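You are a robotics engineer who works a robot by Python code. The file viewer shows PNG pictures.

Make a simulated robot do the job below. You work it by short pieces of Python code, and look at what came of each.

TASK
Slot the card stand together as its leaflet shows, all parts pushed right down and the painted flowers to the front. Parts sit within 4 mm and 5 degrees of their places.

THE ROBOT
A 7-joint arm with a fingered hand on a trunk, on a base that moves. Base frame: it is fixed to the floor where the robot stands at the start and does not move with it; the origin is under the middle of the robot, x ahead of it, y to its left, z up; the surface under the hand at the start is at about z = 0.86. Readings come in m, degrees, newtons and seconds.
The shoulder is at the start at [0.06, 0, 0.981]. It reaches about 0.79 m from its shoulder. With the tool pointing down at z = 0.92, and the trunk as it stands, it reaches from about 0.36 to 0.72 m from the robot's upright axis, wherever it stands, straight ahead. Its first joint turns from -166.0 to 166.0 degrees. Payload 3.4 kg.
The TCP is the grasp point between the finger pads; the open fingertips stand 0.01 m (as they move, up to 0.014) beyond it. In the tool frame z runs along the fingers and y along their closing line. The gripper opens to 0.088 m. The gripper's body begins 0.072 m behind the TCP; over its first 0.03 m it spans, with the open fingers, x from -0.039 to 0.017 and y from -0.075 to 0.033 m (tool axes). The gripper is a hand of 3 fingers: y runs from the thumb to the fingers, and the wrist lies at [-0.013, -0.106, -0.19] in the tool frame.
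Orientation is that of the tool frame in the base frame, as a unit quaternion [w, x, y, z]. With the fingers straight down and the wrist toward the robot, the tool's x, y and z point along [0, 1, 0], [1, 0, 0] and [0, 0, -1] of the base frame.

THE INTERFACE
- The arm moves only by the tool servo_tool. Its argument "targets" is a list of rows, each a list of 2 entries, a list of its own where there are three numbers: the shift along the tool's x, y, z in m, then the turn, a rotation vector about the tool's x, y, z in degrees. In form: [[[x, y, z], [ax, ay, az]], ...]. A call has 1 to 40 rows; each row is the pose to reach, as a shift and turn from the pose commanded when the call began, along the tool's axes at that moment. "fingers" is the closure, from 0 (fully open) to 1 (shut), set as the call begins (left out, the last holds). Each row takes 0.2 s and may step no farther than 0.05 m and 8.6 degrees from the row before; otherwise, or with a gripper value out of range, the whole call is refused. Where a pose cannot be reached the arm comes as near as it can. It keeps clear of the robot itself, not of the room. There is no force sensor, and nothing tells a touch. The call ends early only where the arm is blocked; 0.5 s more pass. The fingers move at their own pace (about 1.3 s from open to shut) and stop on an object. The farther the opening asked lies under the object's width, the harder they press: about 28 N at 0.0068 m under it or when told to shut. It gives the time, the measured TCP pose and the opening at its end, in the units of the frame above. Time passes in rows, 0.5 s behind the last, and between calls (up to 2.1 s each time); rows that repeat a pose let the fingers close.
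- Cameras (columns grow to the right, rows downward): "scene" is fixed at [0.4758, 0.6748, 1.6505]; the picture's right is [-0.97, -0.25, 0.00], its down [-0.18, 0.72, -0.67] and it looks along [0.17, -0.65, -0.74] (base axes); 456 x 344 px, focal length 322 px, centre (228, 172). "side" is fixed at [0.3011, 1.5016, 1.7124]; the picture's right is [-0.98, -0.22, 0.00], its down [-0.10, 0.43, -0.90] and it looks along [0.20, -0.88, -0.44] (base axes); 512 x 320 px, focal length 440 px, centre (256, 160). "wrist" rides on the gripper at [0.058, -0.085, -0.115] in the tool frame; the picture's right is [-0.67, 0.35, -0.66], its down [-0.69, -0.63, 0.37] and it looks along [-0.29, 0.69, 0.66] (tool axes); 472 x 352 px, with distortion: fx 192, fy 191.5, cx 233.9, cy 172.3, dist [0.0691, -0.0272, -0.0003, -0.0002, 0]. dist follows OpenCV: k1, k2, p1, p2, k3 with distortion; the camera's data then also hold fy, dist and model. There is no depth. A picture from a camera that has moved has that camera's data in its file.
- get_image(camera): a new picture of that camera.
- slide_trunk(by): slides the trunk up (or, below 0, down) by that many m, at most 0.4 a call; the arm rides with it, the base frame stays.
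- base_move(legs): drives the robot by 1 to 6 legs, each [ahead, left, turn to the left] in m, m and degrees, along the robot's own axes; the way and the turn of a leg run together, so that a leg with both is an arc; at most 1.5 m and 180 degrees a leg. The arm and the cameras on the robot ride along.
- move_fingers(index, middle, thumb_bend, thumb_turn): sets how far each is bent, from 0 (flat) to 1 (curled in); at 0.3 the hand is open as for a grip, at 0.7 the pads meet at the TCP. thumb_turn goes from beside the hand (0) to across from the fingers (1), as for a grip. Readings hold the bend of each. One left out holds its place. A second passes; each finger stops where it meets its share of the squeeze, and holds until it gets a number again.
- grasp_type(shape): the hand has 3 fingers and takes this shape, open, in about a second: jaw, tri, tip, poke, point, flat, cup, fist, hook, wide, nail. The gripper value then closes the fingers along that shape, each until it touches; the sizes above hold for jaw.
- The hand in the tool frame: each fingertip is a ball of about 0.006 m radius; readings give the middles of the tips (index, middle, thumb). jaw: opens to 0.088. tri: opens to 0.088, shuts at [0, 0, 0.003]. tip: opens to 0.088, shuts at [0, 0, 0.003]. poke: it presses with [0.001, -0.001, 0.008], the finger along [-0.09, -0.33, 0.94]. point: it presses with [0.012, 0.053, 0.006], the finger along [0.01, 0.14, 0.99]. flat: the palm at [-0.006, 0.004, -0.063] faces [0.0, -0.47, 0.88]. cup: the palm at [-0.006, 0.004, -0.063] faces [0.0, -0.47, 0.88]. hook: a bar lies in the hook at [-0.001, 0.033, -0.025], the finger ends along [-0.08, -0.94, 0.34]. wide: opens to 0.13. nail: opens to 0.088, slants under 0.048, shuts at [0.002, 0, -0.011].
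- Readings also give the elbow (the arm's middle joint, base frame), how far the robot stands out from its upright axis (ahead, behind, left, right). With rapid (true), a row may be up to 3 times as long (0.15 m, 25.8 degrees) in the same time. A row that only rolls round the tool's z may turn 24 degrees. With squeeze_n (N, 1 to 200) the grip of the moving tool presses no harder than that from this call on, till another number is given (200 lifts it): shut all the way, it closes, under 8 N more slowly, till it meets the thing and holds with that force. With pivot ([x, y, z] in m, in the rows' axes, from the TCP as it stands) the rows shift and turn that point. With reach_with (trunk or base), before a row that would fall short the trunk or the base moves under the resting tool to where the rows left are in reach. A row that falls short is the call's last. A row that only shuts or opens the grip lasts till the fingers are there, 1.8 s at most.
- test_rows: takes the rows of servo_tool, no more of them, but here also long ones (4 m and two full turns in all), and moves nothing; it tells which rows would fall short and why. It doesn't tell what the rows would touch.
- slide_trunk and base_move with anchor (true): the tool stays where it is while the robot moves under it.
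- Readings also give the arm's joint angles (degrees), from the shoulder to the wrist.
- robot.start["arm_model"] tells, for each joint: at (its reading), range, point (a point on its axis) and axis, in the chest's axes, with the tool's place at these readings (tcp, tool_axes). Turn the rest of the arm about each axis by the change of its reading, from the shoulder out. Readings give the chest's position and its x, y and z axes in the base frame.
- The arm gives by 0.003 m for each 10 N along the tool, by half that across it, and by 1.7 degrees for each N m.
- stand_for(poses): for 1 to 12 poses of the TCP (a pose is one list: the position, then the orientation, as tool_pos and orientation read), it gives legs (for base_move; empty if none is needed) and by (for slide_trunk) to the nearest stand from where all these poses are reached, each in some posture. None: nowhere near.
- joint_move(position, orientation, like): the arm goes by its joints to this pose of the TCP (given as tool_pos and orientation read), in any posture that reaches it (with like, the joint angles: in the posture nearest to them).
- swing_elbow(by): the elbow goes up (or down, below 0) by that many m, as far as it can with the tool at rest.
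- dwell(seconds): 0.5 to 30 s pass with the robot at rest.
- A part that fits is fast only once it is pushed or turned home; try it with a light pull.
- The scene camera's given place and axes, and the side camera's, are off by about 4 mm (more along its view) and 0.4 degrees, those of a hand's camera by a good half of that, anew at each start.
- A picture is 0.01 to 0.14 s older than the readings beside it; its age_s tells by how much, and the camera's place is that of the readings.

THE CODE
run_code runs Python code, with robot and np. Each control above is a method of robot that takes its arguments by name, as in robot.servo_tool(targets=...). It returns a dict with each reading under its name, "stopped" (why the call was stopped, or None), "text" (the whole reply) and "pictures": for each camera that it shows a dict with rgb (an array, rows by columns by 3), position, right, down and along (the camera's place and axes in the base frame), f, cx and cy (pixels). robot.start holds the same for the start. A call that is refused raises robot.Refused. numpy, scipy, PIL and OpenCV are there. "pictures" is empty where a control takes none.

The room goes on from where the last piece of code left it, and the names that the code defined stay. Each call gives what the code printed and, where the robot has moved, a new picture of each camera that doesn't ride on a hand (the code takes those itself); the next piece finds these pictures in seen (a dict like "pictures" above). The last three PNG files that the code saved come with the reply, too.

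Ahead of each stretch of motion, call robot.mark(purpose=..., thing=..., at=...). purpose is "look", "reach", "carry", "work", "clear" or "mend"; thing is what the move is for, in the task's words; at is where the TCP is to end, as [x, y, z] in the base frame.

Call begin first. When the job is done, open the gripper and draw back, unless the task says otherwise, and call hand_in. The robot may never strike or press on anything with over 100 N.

Request:
begin()

```text
The code runs in /workdir/runs/start0.
time_s: 0.0
tool_pos: [0.2992, -0.2542, 1.1514]
orientation: [0.001, 0.707, 0.707, -0.001]
opening: 0.0873
shape: jaw
bend: [0.3, 0.3, 0.3, 0.97]
fingertips: [[0.0052, 0.0493, 0.0021], [-0.0093, 0.0509, 0.0028], [-0.0002, -0.0495, 0.0019]]
joint angles: [22.9, -9.1, -34.6, 85.4, 25.9, 81.8, -57.1]
elbow: [0.0407, -0.0133, 1.2432]
trunk travel left (down, up): [-0.454, 0.136]
robot x, y, heading: [0.0005, -0.0003, -0.2]
stands out: [0.363, 0.245, 0.24, 0.315]
chest position: [-0.001, 0.0005, 0.9824]
chest axes: [[1.0, 0.0, 0.0007], [0.0, 1.0, -0.0002], [-0.0007, 0.0002, 1.0]]
at 0 s; pictures: scene, side
```

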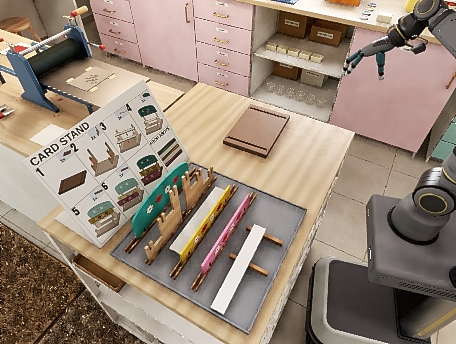

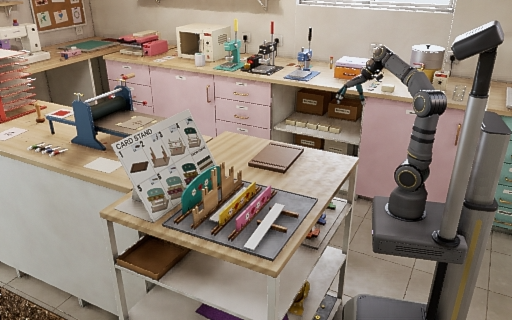

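```python
import numpy as np, cv2
from PIL import Image
print(robot.start.keys())
print(robot.start['arm_model'])
ims={}
for c in ['scene','side','wrist']:
    r=robot.get_image(camera=c)
    p=r['pictures'][c]; ims[c]=p
    print(c,{k:v for k,v in p.items() if k!='rgb'})
def up(rgb,box,s,name):
    x0,y0,x1,y1=box
    a=cv2.resize(np.ascontiguousarray(rgb[y0:y1,x0:x1]),None,fx=s,fy=s,interpolation=cv2.INTER_CUBIC)
    Image.fromarray(a).save(name)
up(ims['scene']['rgb'],(10,70,210,260),6,'a.png')
up(ims['scene']['rgb'],(100,90,330,344),5,'b.png')
up(ims['wrist']['rgb'],(0,0,472,352),2,'c.png')
```

```text
dict_keys(['stopped', 'text', 'time_s', 'tool_pos', 'orientation', 'opening', 'shape', 'bend', 'fingertips', 'joint angles', 'elbow', 'trunk travel left (down, up)', 'robot x, y, heading', 'stands out', 'chest position', 'chest axes', 'pictures', 'arm_model'])
{'at': [22.89, -9.08, -34.58, 85.42, 25.87, 81.75, -57.15], 'range': [[-164.0, 164.0], [-84.0, 118.0], [-147.0, 147.0], [2.0, 147.0], [-164.0, 164.0], [-115.0, 115.0], [-172.0, 172.0]], 'point': [[0.0606, -0.0002, -0.1532], [0.0607, -0.0002, 0.0003], [0.0494, 0.0046, 0.0775], [0.0412, -0.013, 0.2619], [0.086, -0.0913, 0.3159], [0.1948, -0.2669, 0.3598], [0.2369, -0.2669, 0.3039]], 'axis': [[-0.0007, 0.0002, -1.0], [0.3889, 0.9213, -0.0001], [-0.1447, 0.0612, 0.9876], [0.8366, 0.5406, 0.089], [0.5152, -0.8315, 0.2078], [0.6714, 0.5423, 0.5052], [0.6011, 0.0002, -0.7991]], 'slides': [False, False, False, False, False, False, False], 'tcp': [0.3006, -0.2542, 0.1699], 'tool_axes': [[0.0001, 1.0, 0.0003], [1.0, -0.0001, -0.0008], [-0.0008, 0.0003, -1.0]]}
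scene {'position': array([0.4758, 0.6748, 1.6505]), 'right': array([-0.9688, -0.2478,  0.    ]), 'down': array([-0.1834,  0.717 , -0.6726]), 'along': array([ 0.1667, -0.6516, -0.74  ]), 'f': 322.1, 'cx': 228.0, 'cy': 172.0, 'age_s': 0.045}
side {'position': array([0.3011, 1.5016, 1.7124]), 'right': array([-0.9758, -0.2188,  0.    ]), 'down': array([-0.0956,  0.4261, -0.8996]), 'along': array([ 0.1969, -0.8778, -0.4367]), 'f': 439.6, 'cx': 256.0, 'cy': 160.0, 'age_s': 0.071}
wrist {'position': array([ 0.2136, -0.1958,  1.2658]), 'right': array([ 0.3484, -0.6687,  0.6567]), 'down': array([-0.628 , -0.6867, -0.3662]), 'along': array([ 0.6959, -0.2848, -0.6593]), 'f': 192.0, 'cx': 233.9, 'cy': 172.3, 'fy': 191.5, 'dist': array([ 0.0691, -0.0272, -0.0003, -0.0002,  0.    ]), 'model': 'radial', 'age_s': 0.041}
at 0 s; pictures: a.png, b.png, c.png
```

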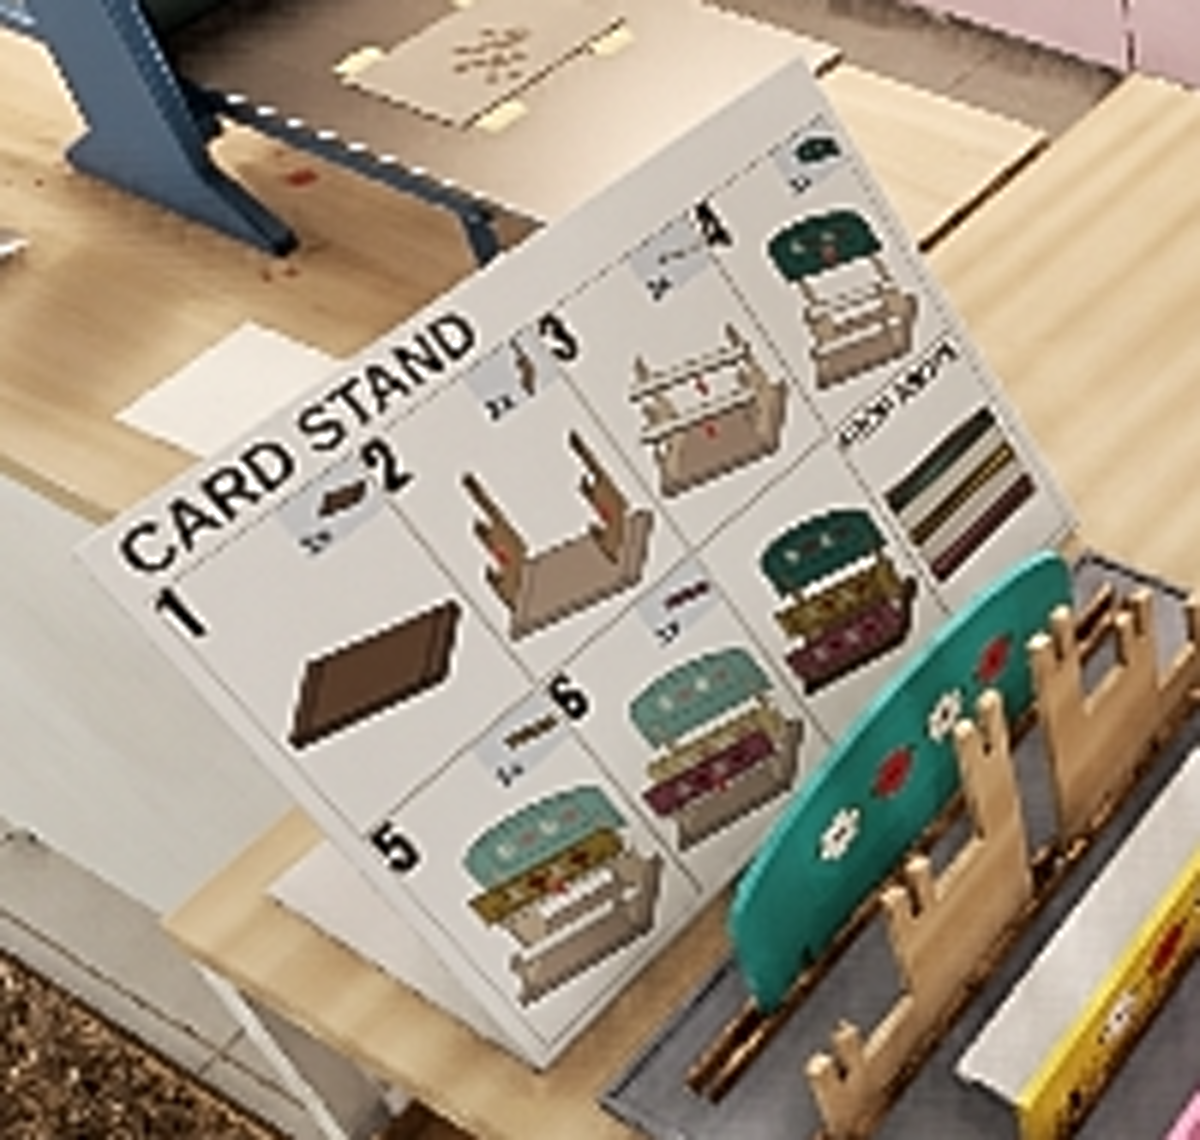

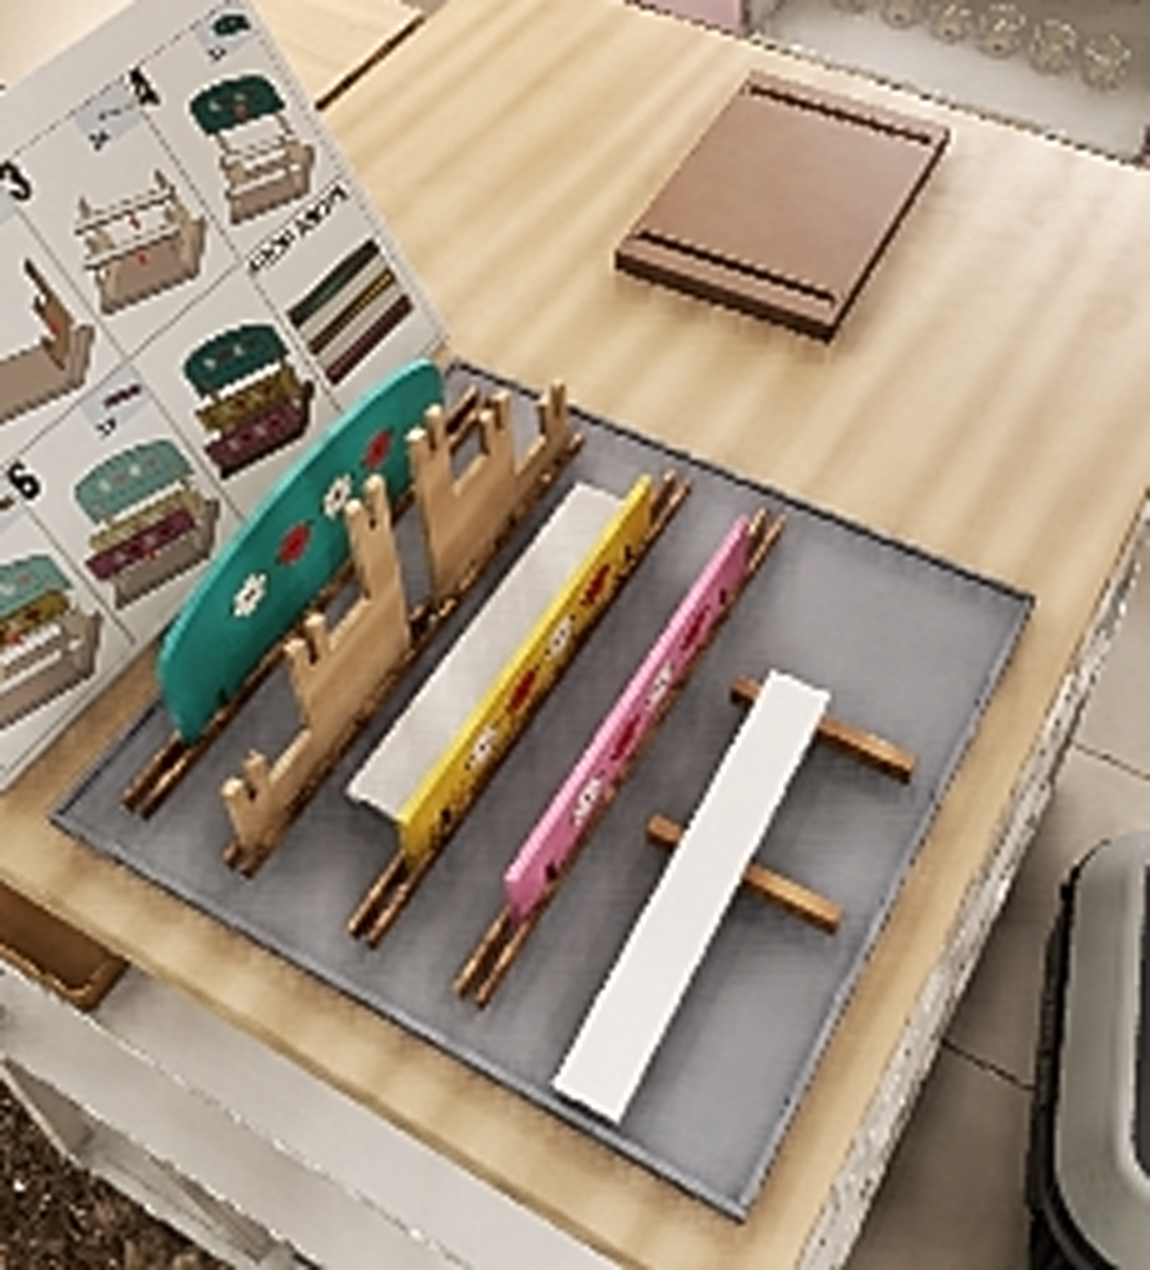

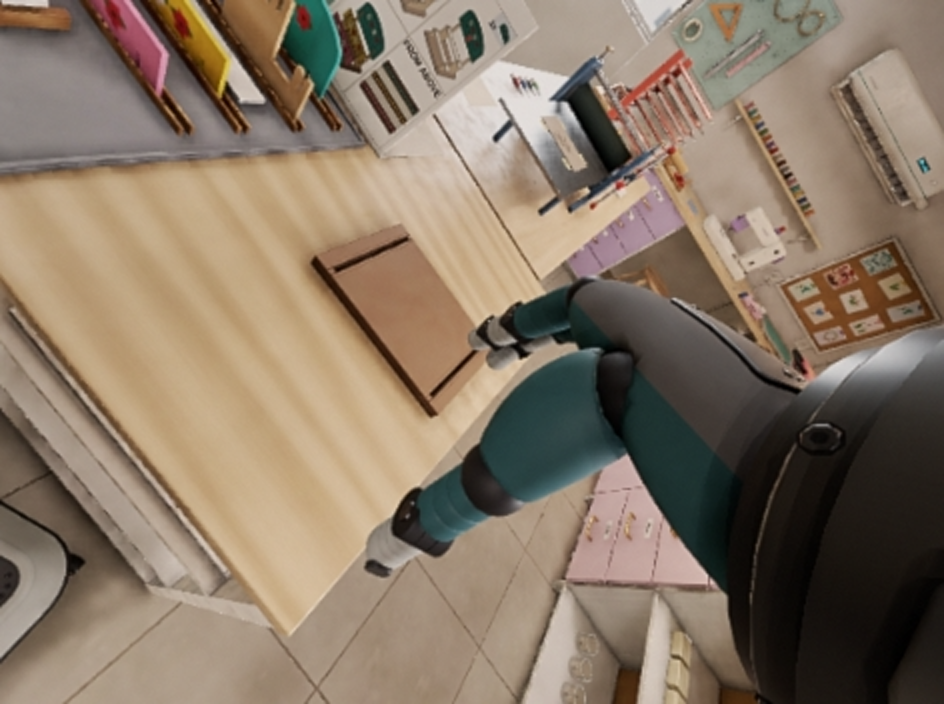

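```python
up(ims['side']['rgb'],(100,105,330,270),6,'a.png')
# rectify leaflet from scene
src=np.float32([[10+75/6,70+545/6],[10+805/6,70+58/6],[10+1078/6,70+525/6],[10+540/6,70+1070/6]])-0.42
W,H=1500,1060
M=cv2.getPerspectiveTransform(src,np.float32([[0,0],[W,0],[W,H],[0,H]]))
Image.fromarray(cv2.warpPerspective(ims['scene']['rgb'],M,(W,H),flags=cv2.INTER_LANCZOS4)).save('b.png')
up(ims['wrist']['rgb'],(0,0,280,120),5,'c.png')
```

```text
at 0 s; pictures: a.png, b.png, c.png
```

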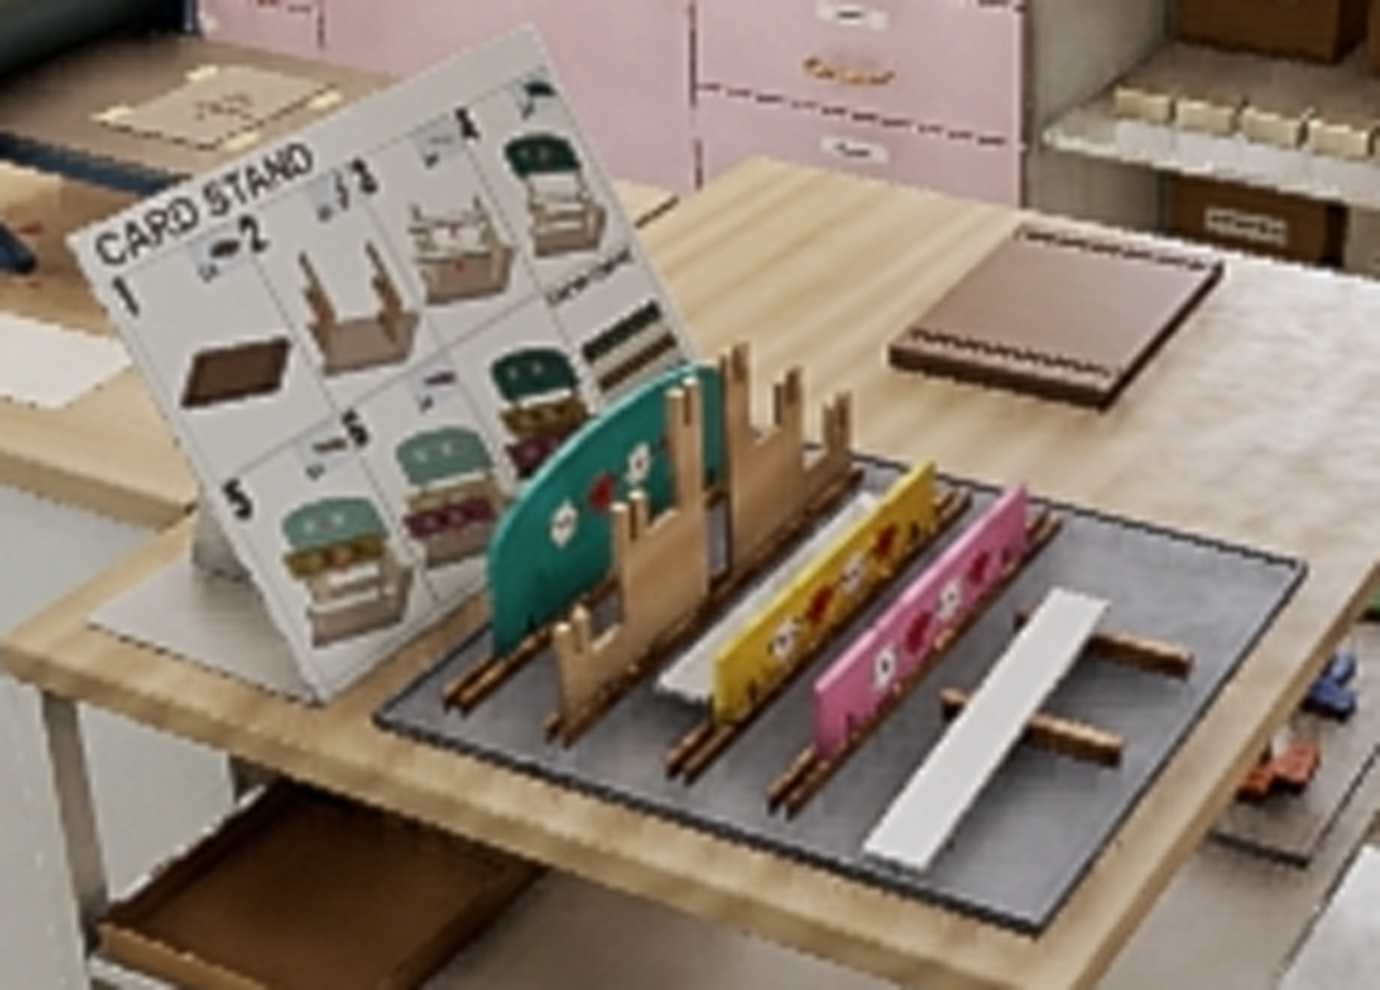

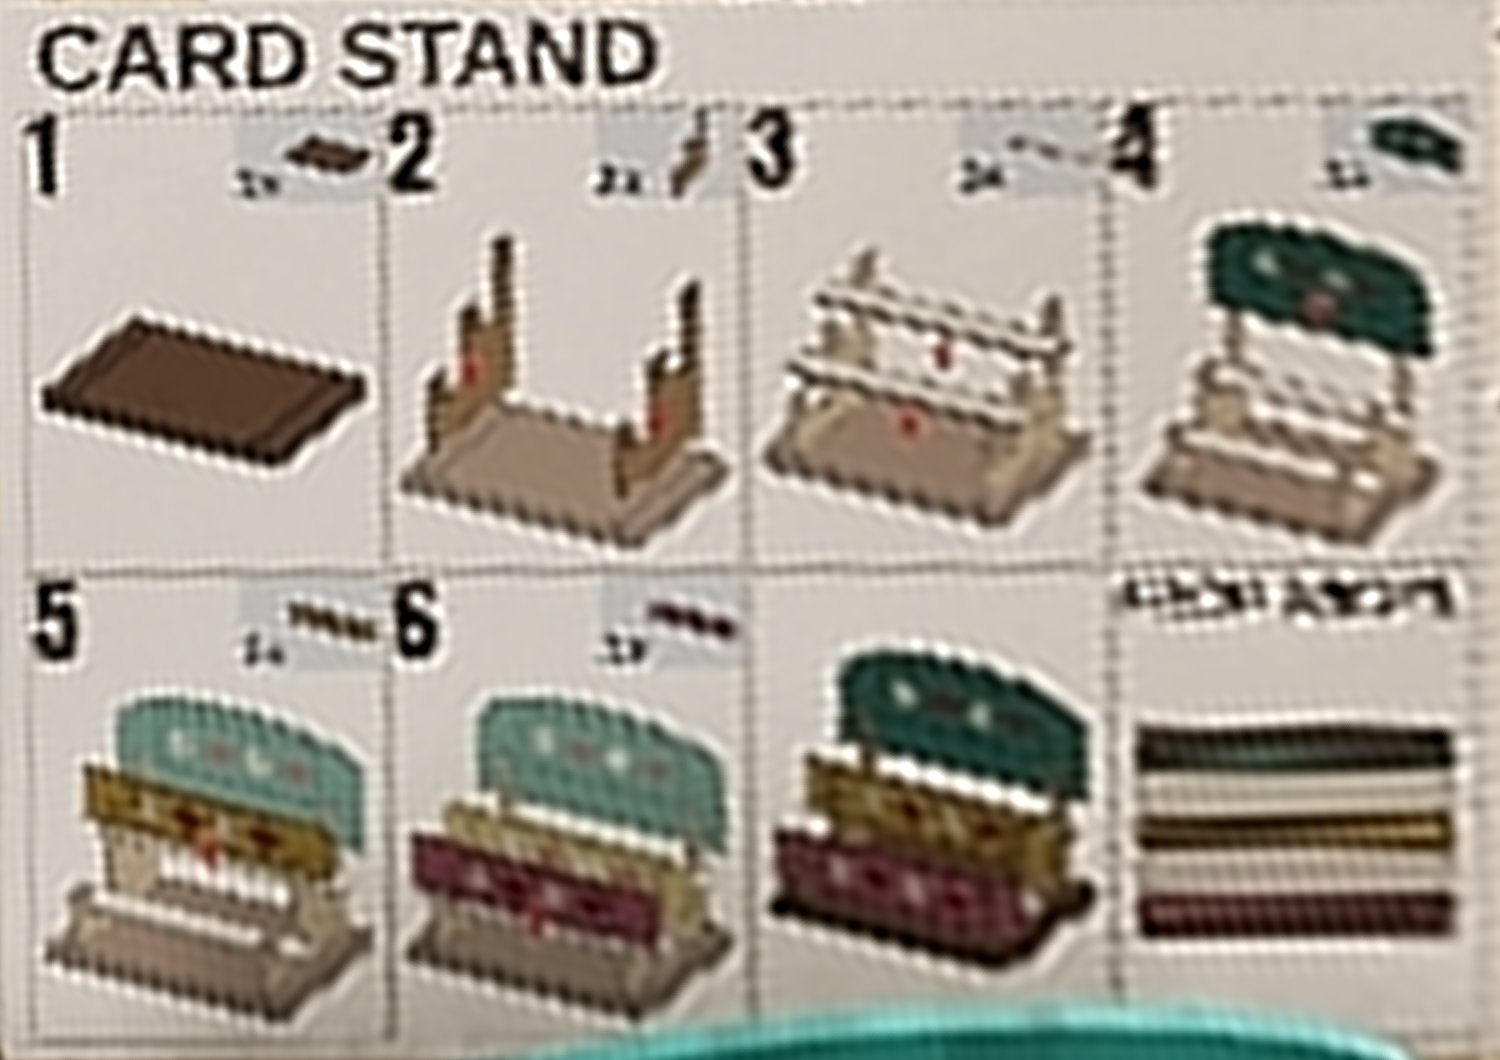

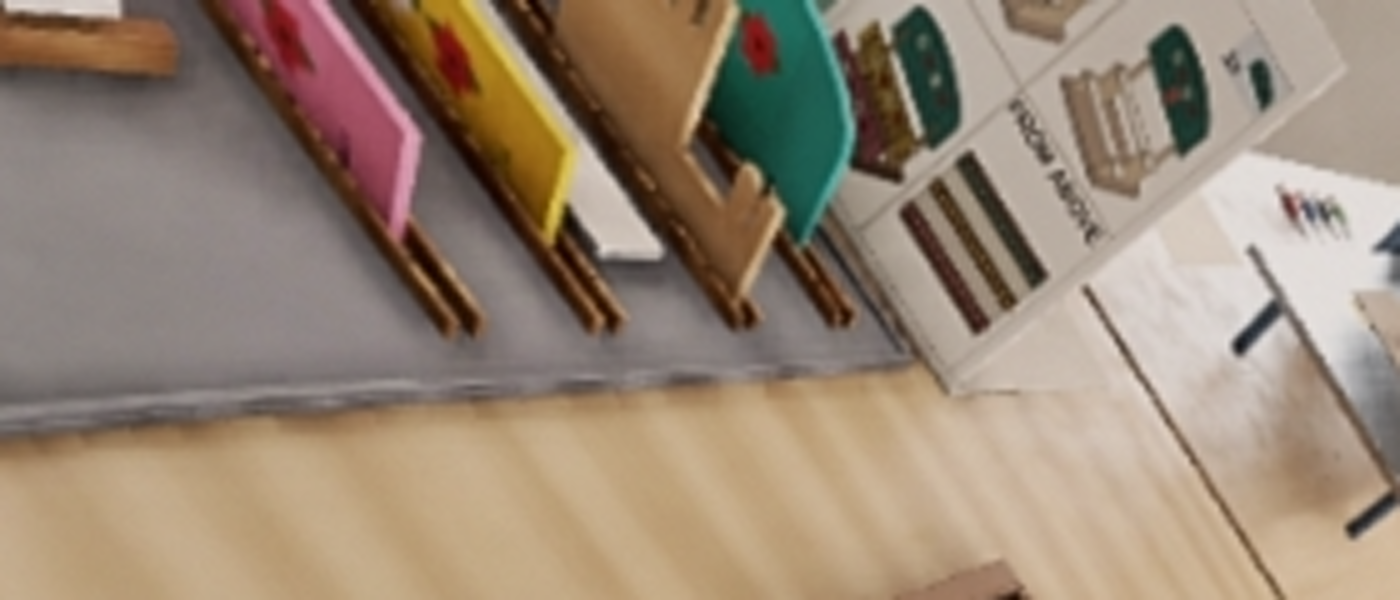

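```python
from scipy.spatial.transform import Rotation as Rot
from PIL import ImageDraw
def camR(p): 
    R=np.array([p['right'],p['down'],p['along']],float)
    u,s,vt=np.linalg.svd(R); return u@vt
def proj(p,X):
    X=np.atleast_2d(np.array(X,float)); c=(X-p['position'])@camR(p).T
    x=c[:,0]/c[:,2]; y=c[:,1]/c[:,2]
    if 'dist' in p:
        k1,k2,p1,p2,k3=p['dist']; r2=x*x+y*y; f=1+k1*r2+k2*r2*r2
        x,y=x*f+2*p1*x*y+p2*(r2+2*x*x), y*f+p1*(r2+2*y*y)+2*p2*x*y
    return np.stack([p['f']*x+p['cx'],p.get('fy',p['f'])*y+p['cy']],1)
def ray(p,uv):
    u,v=uv
    x=(u-p['cx'])/p['f']; y=(v-p['cy'])/p.get('fy',p['f'])
    if 'dist' in p:
        k1,k2,p1,p2,k3=p['dist']; x0,y0=x,y
        for i in range(30):
            r2=x*x+y*y; f=1+k1*r2+k2*r2*r2
            x,y=(x0-2*p1*x*y-p2*(r2+2*x*x))/f,(y0-p1*(r2+2*y*y)-2*p2*x*y)/f
    d=camR(p).T@np.array([x,y,1]); return d/np.linalg.norm(d)
def onz(p,uv,z):
    d=ray(p,uv); return p['position']+d*(z-p['position'][2])/d[2]
def tri(obs):
    A=np.zeros((3,3)); b=np.zeros(3)
    for p,uv in obs:
        d=ray(p,uv); M=np.eye(3)-np.outer(d,d); A+=M; b+=M@p['position']
    X=np.linalg.solve(A,b)
    return X,[np.round(proj(p,X)[0]-np.array(uv),2) for p,uv in obs]
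def zoom(p,box,s,name,pts=None,lines=None,grid=10):
    # pixel coordinate convention: continuous, pixel i covers [i,i+1)
    x0,y0,x1,y1=box
    rgb=p['rgb'] if isinstance(p,dict) else p
    a=cv2.resize(np.ascontiguousarray(rgb[y0:y1,x0:x1]),None,fx=s,fy=s,interpolation=cv2.INTER_CUBIC)
    im=Image.fromarray(a); d=ImageDraw.Draw(im)
    if grid:
        for x in range((x0//grid+1)*grid,x1,grid):
            d.line([((x-x0)*s,0),((x-x0)*s,8)],fill=(0,0,255)); d.text(((x-x0)*s+2,8),str(x),fill=(0,0,255))
        for y in range((y0//grid+1)*grid,y1,grid):
            d.line([(0,(y-y0)*s),(8,(y-y0)*s)],fill=(0,0,255)); d.text((10,(y-y0)*s-5),str(y),fill=(0,0,255))
    if lines is not None:
        for L in lines:
            L=np.array(L,float)
            P=np.concatenate([np.linspace(L[i],L[i+1],8) for i in range(len(L)-1)])
            uv=proj(p,P); d.line([((u-x0)*s,(v-y0)*s) for u,v in uv],fill=(0,255,0),width=1)
    if pts is not None:
        for u,v in proj(p,pts):
            u=(u-x0)*s; v=(v-y0)*s
            d.line([(u-4,v),(u+4,v)],fill=(255,0,0)); d.line([(u,v-4),(u,v+4)],fill=(255,0,0))
    im.save(name)
np.set_printoptions(precision=4,suppress=True,linewidth=160)
S0,D0,W0=ims['scene'],ims['side'],ims['wrist']
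zoom(S0,(210,95,300,165),14,'a.png')
zoom(D0,(240,135,310,180),18,'b.png')
zoom(W0,(145,100,255,215),11,'c.png')
```

```text
at 0 s; pictures: a.png, b.png, c.png
```

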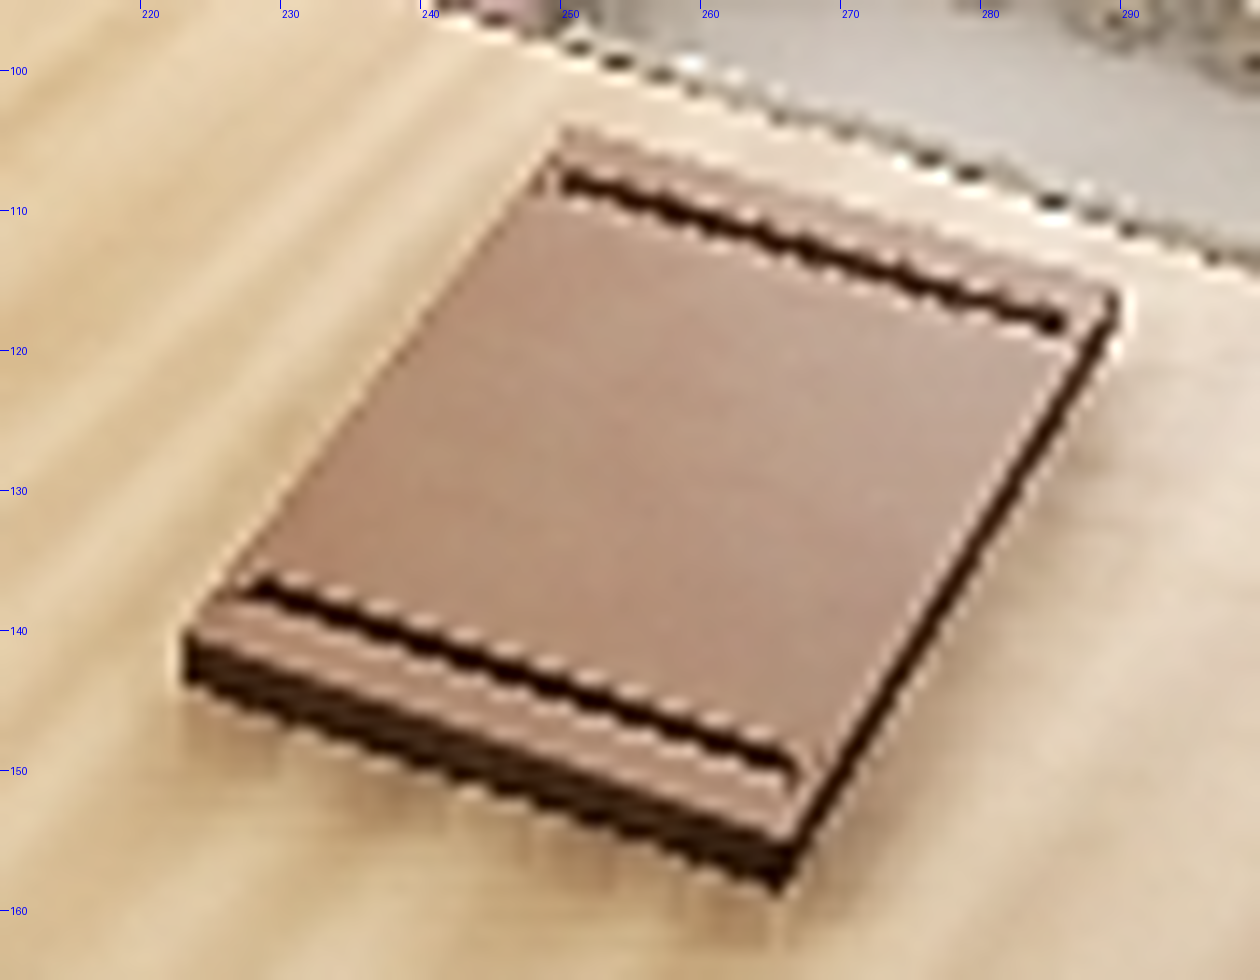

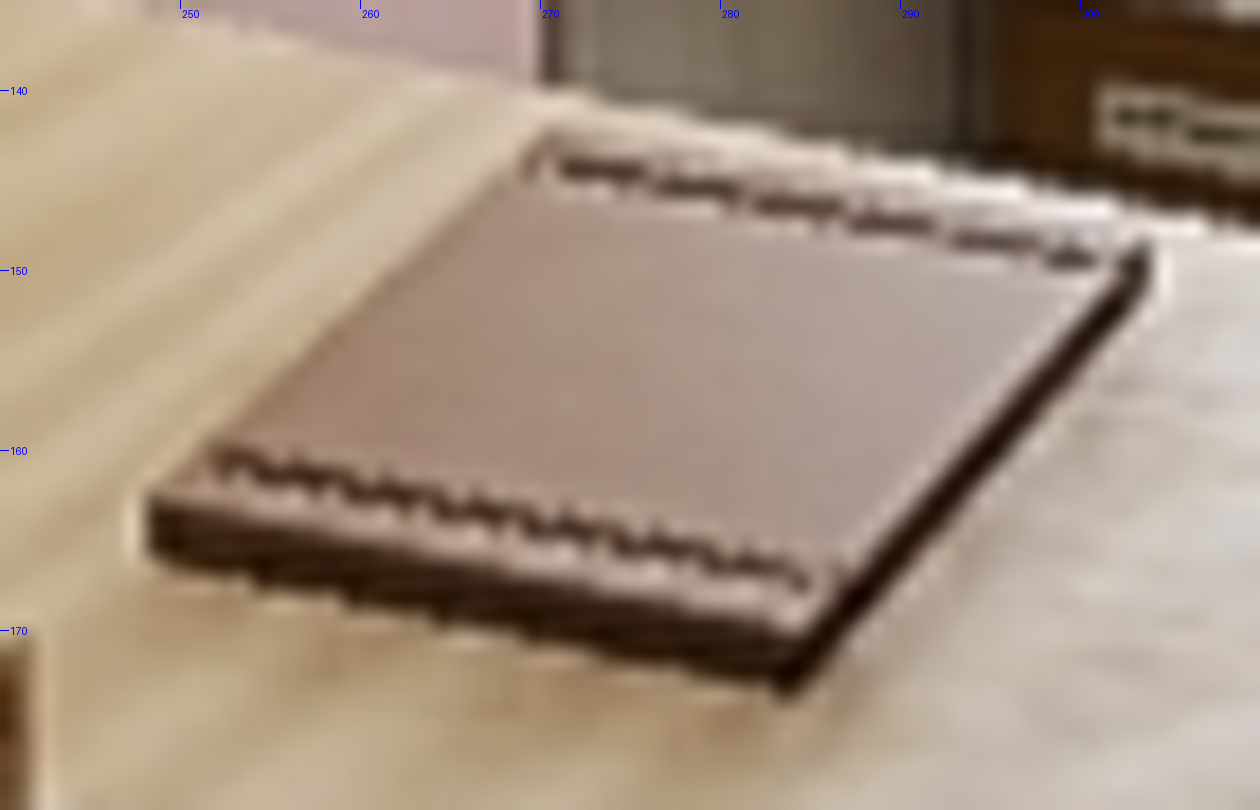

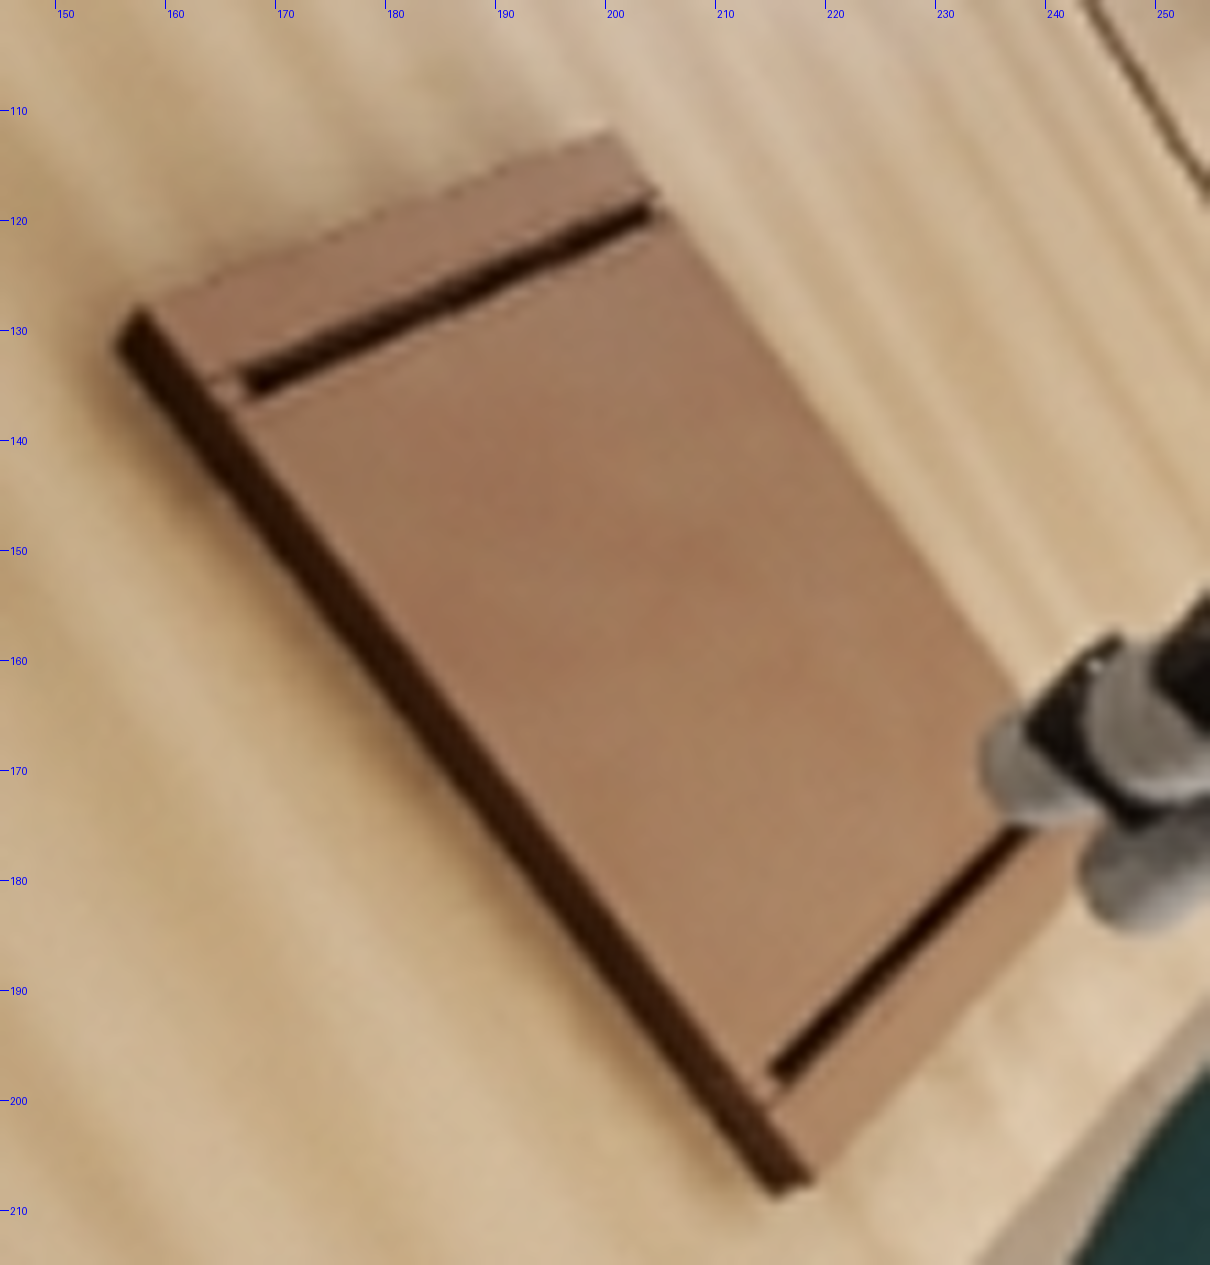

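```python
def px(box,s,x,y): return (box[0]+x/s, box[1]+y/s)
bs,bd,bw=(210,95),(240,135),(145,100)
base_obs={
 'fl':[(S0,px(bs,14,788,848)),(D0,px(bd,18,795,637)),(W0,px(bw,11,143,303))],
 'bl':[(S0,px(bs,14,183,630)),(D0,px(bd,18,147,497)),(W0,px(bw,11,612,127))],
 'fr':[(S0,px(bs,14,1118,290)),(D0,px(bd,18,1150,243)),(W0,px(bw,11,815,1182))],
 'br':[(S0,px(bs,14,568,125)),(D0,px(bd,18,548,128))],
 'fl_b':[(S0,px(bs,14,780,895)),(D0,px(bd,18,790,698)),(W0,px(bw,11,113,345))],
 'gl_f':[(S0,px(bs,14,797,768)),(W0,px(bw,11,245,386))],
 'gl_b':[(S0,px(bs,14,250,585)),(W0,px(bw,11,652,208))],
 'gr_f':[(S0,px(bs,14,1065,325)),(W0,px(bw,11,775,1078))],
}
for k,o in base_obs.items(): print(k,*tri(o))
zoom(S0,(105,155,230,275),10,'a.png')
zoom(D0,(155,155,275,245),11,'b.png')
zoom(S0,(160,175,310,340),8,'c.png')
```

```text
fl [ 0.5466 -0.1291  0.8655] [array([-0.6 , -1.26]), array([-0.28, -0.03]), array([-2.33,  0.61])]
bl [ 0.7109 -0.166   0.8677] [array([-0.44, -0.98]), array([-0.2 , -0.28]), array([-1.63,  0.54])]
fr [ 0.4944 -0.3775  0.8622] [array([-0.38, -1.35]), array([-0.35, -0.09]), array([-2.35,  0.87])]
br [ 0.655  -0.3928  0.8725] [array([-0.06,  0.  ]), array([ 0.05, -0.  ])]
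fl_b [ 0.547  -0.1297  0.8482] [array([-0.54, -1.26]), array([-0.2 ,  0.13]), array([-1.99,  0.43])]
gl_f [ 0.5497 -0.1561  0.8665] [array([-0.77, -1.14]), array([-1.95,  0.51])]
gl_b [ 0.6995 -0.1886  0.8679] [array([-0.6 , -1.31]), array([-1.65,  0.41])]
gr_f [ 0.5078 -0.3539  0.865 ] [array([-0.68, -1.34]), array([-2.12,  0.66])]
at 0 s; pictures: a.png, b.png, c.png
```

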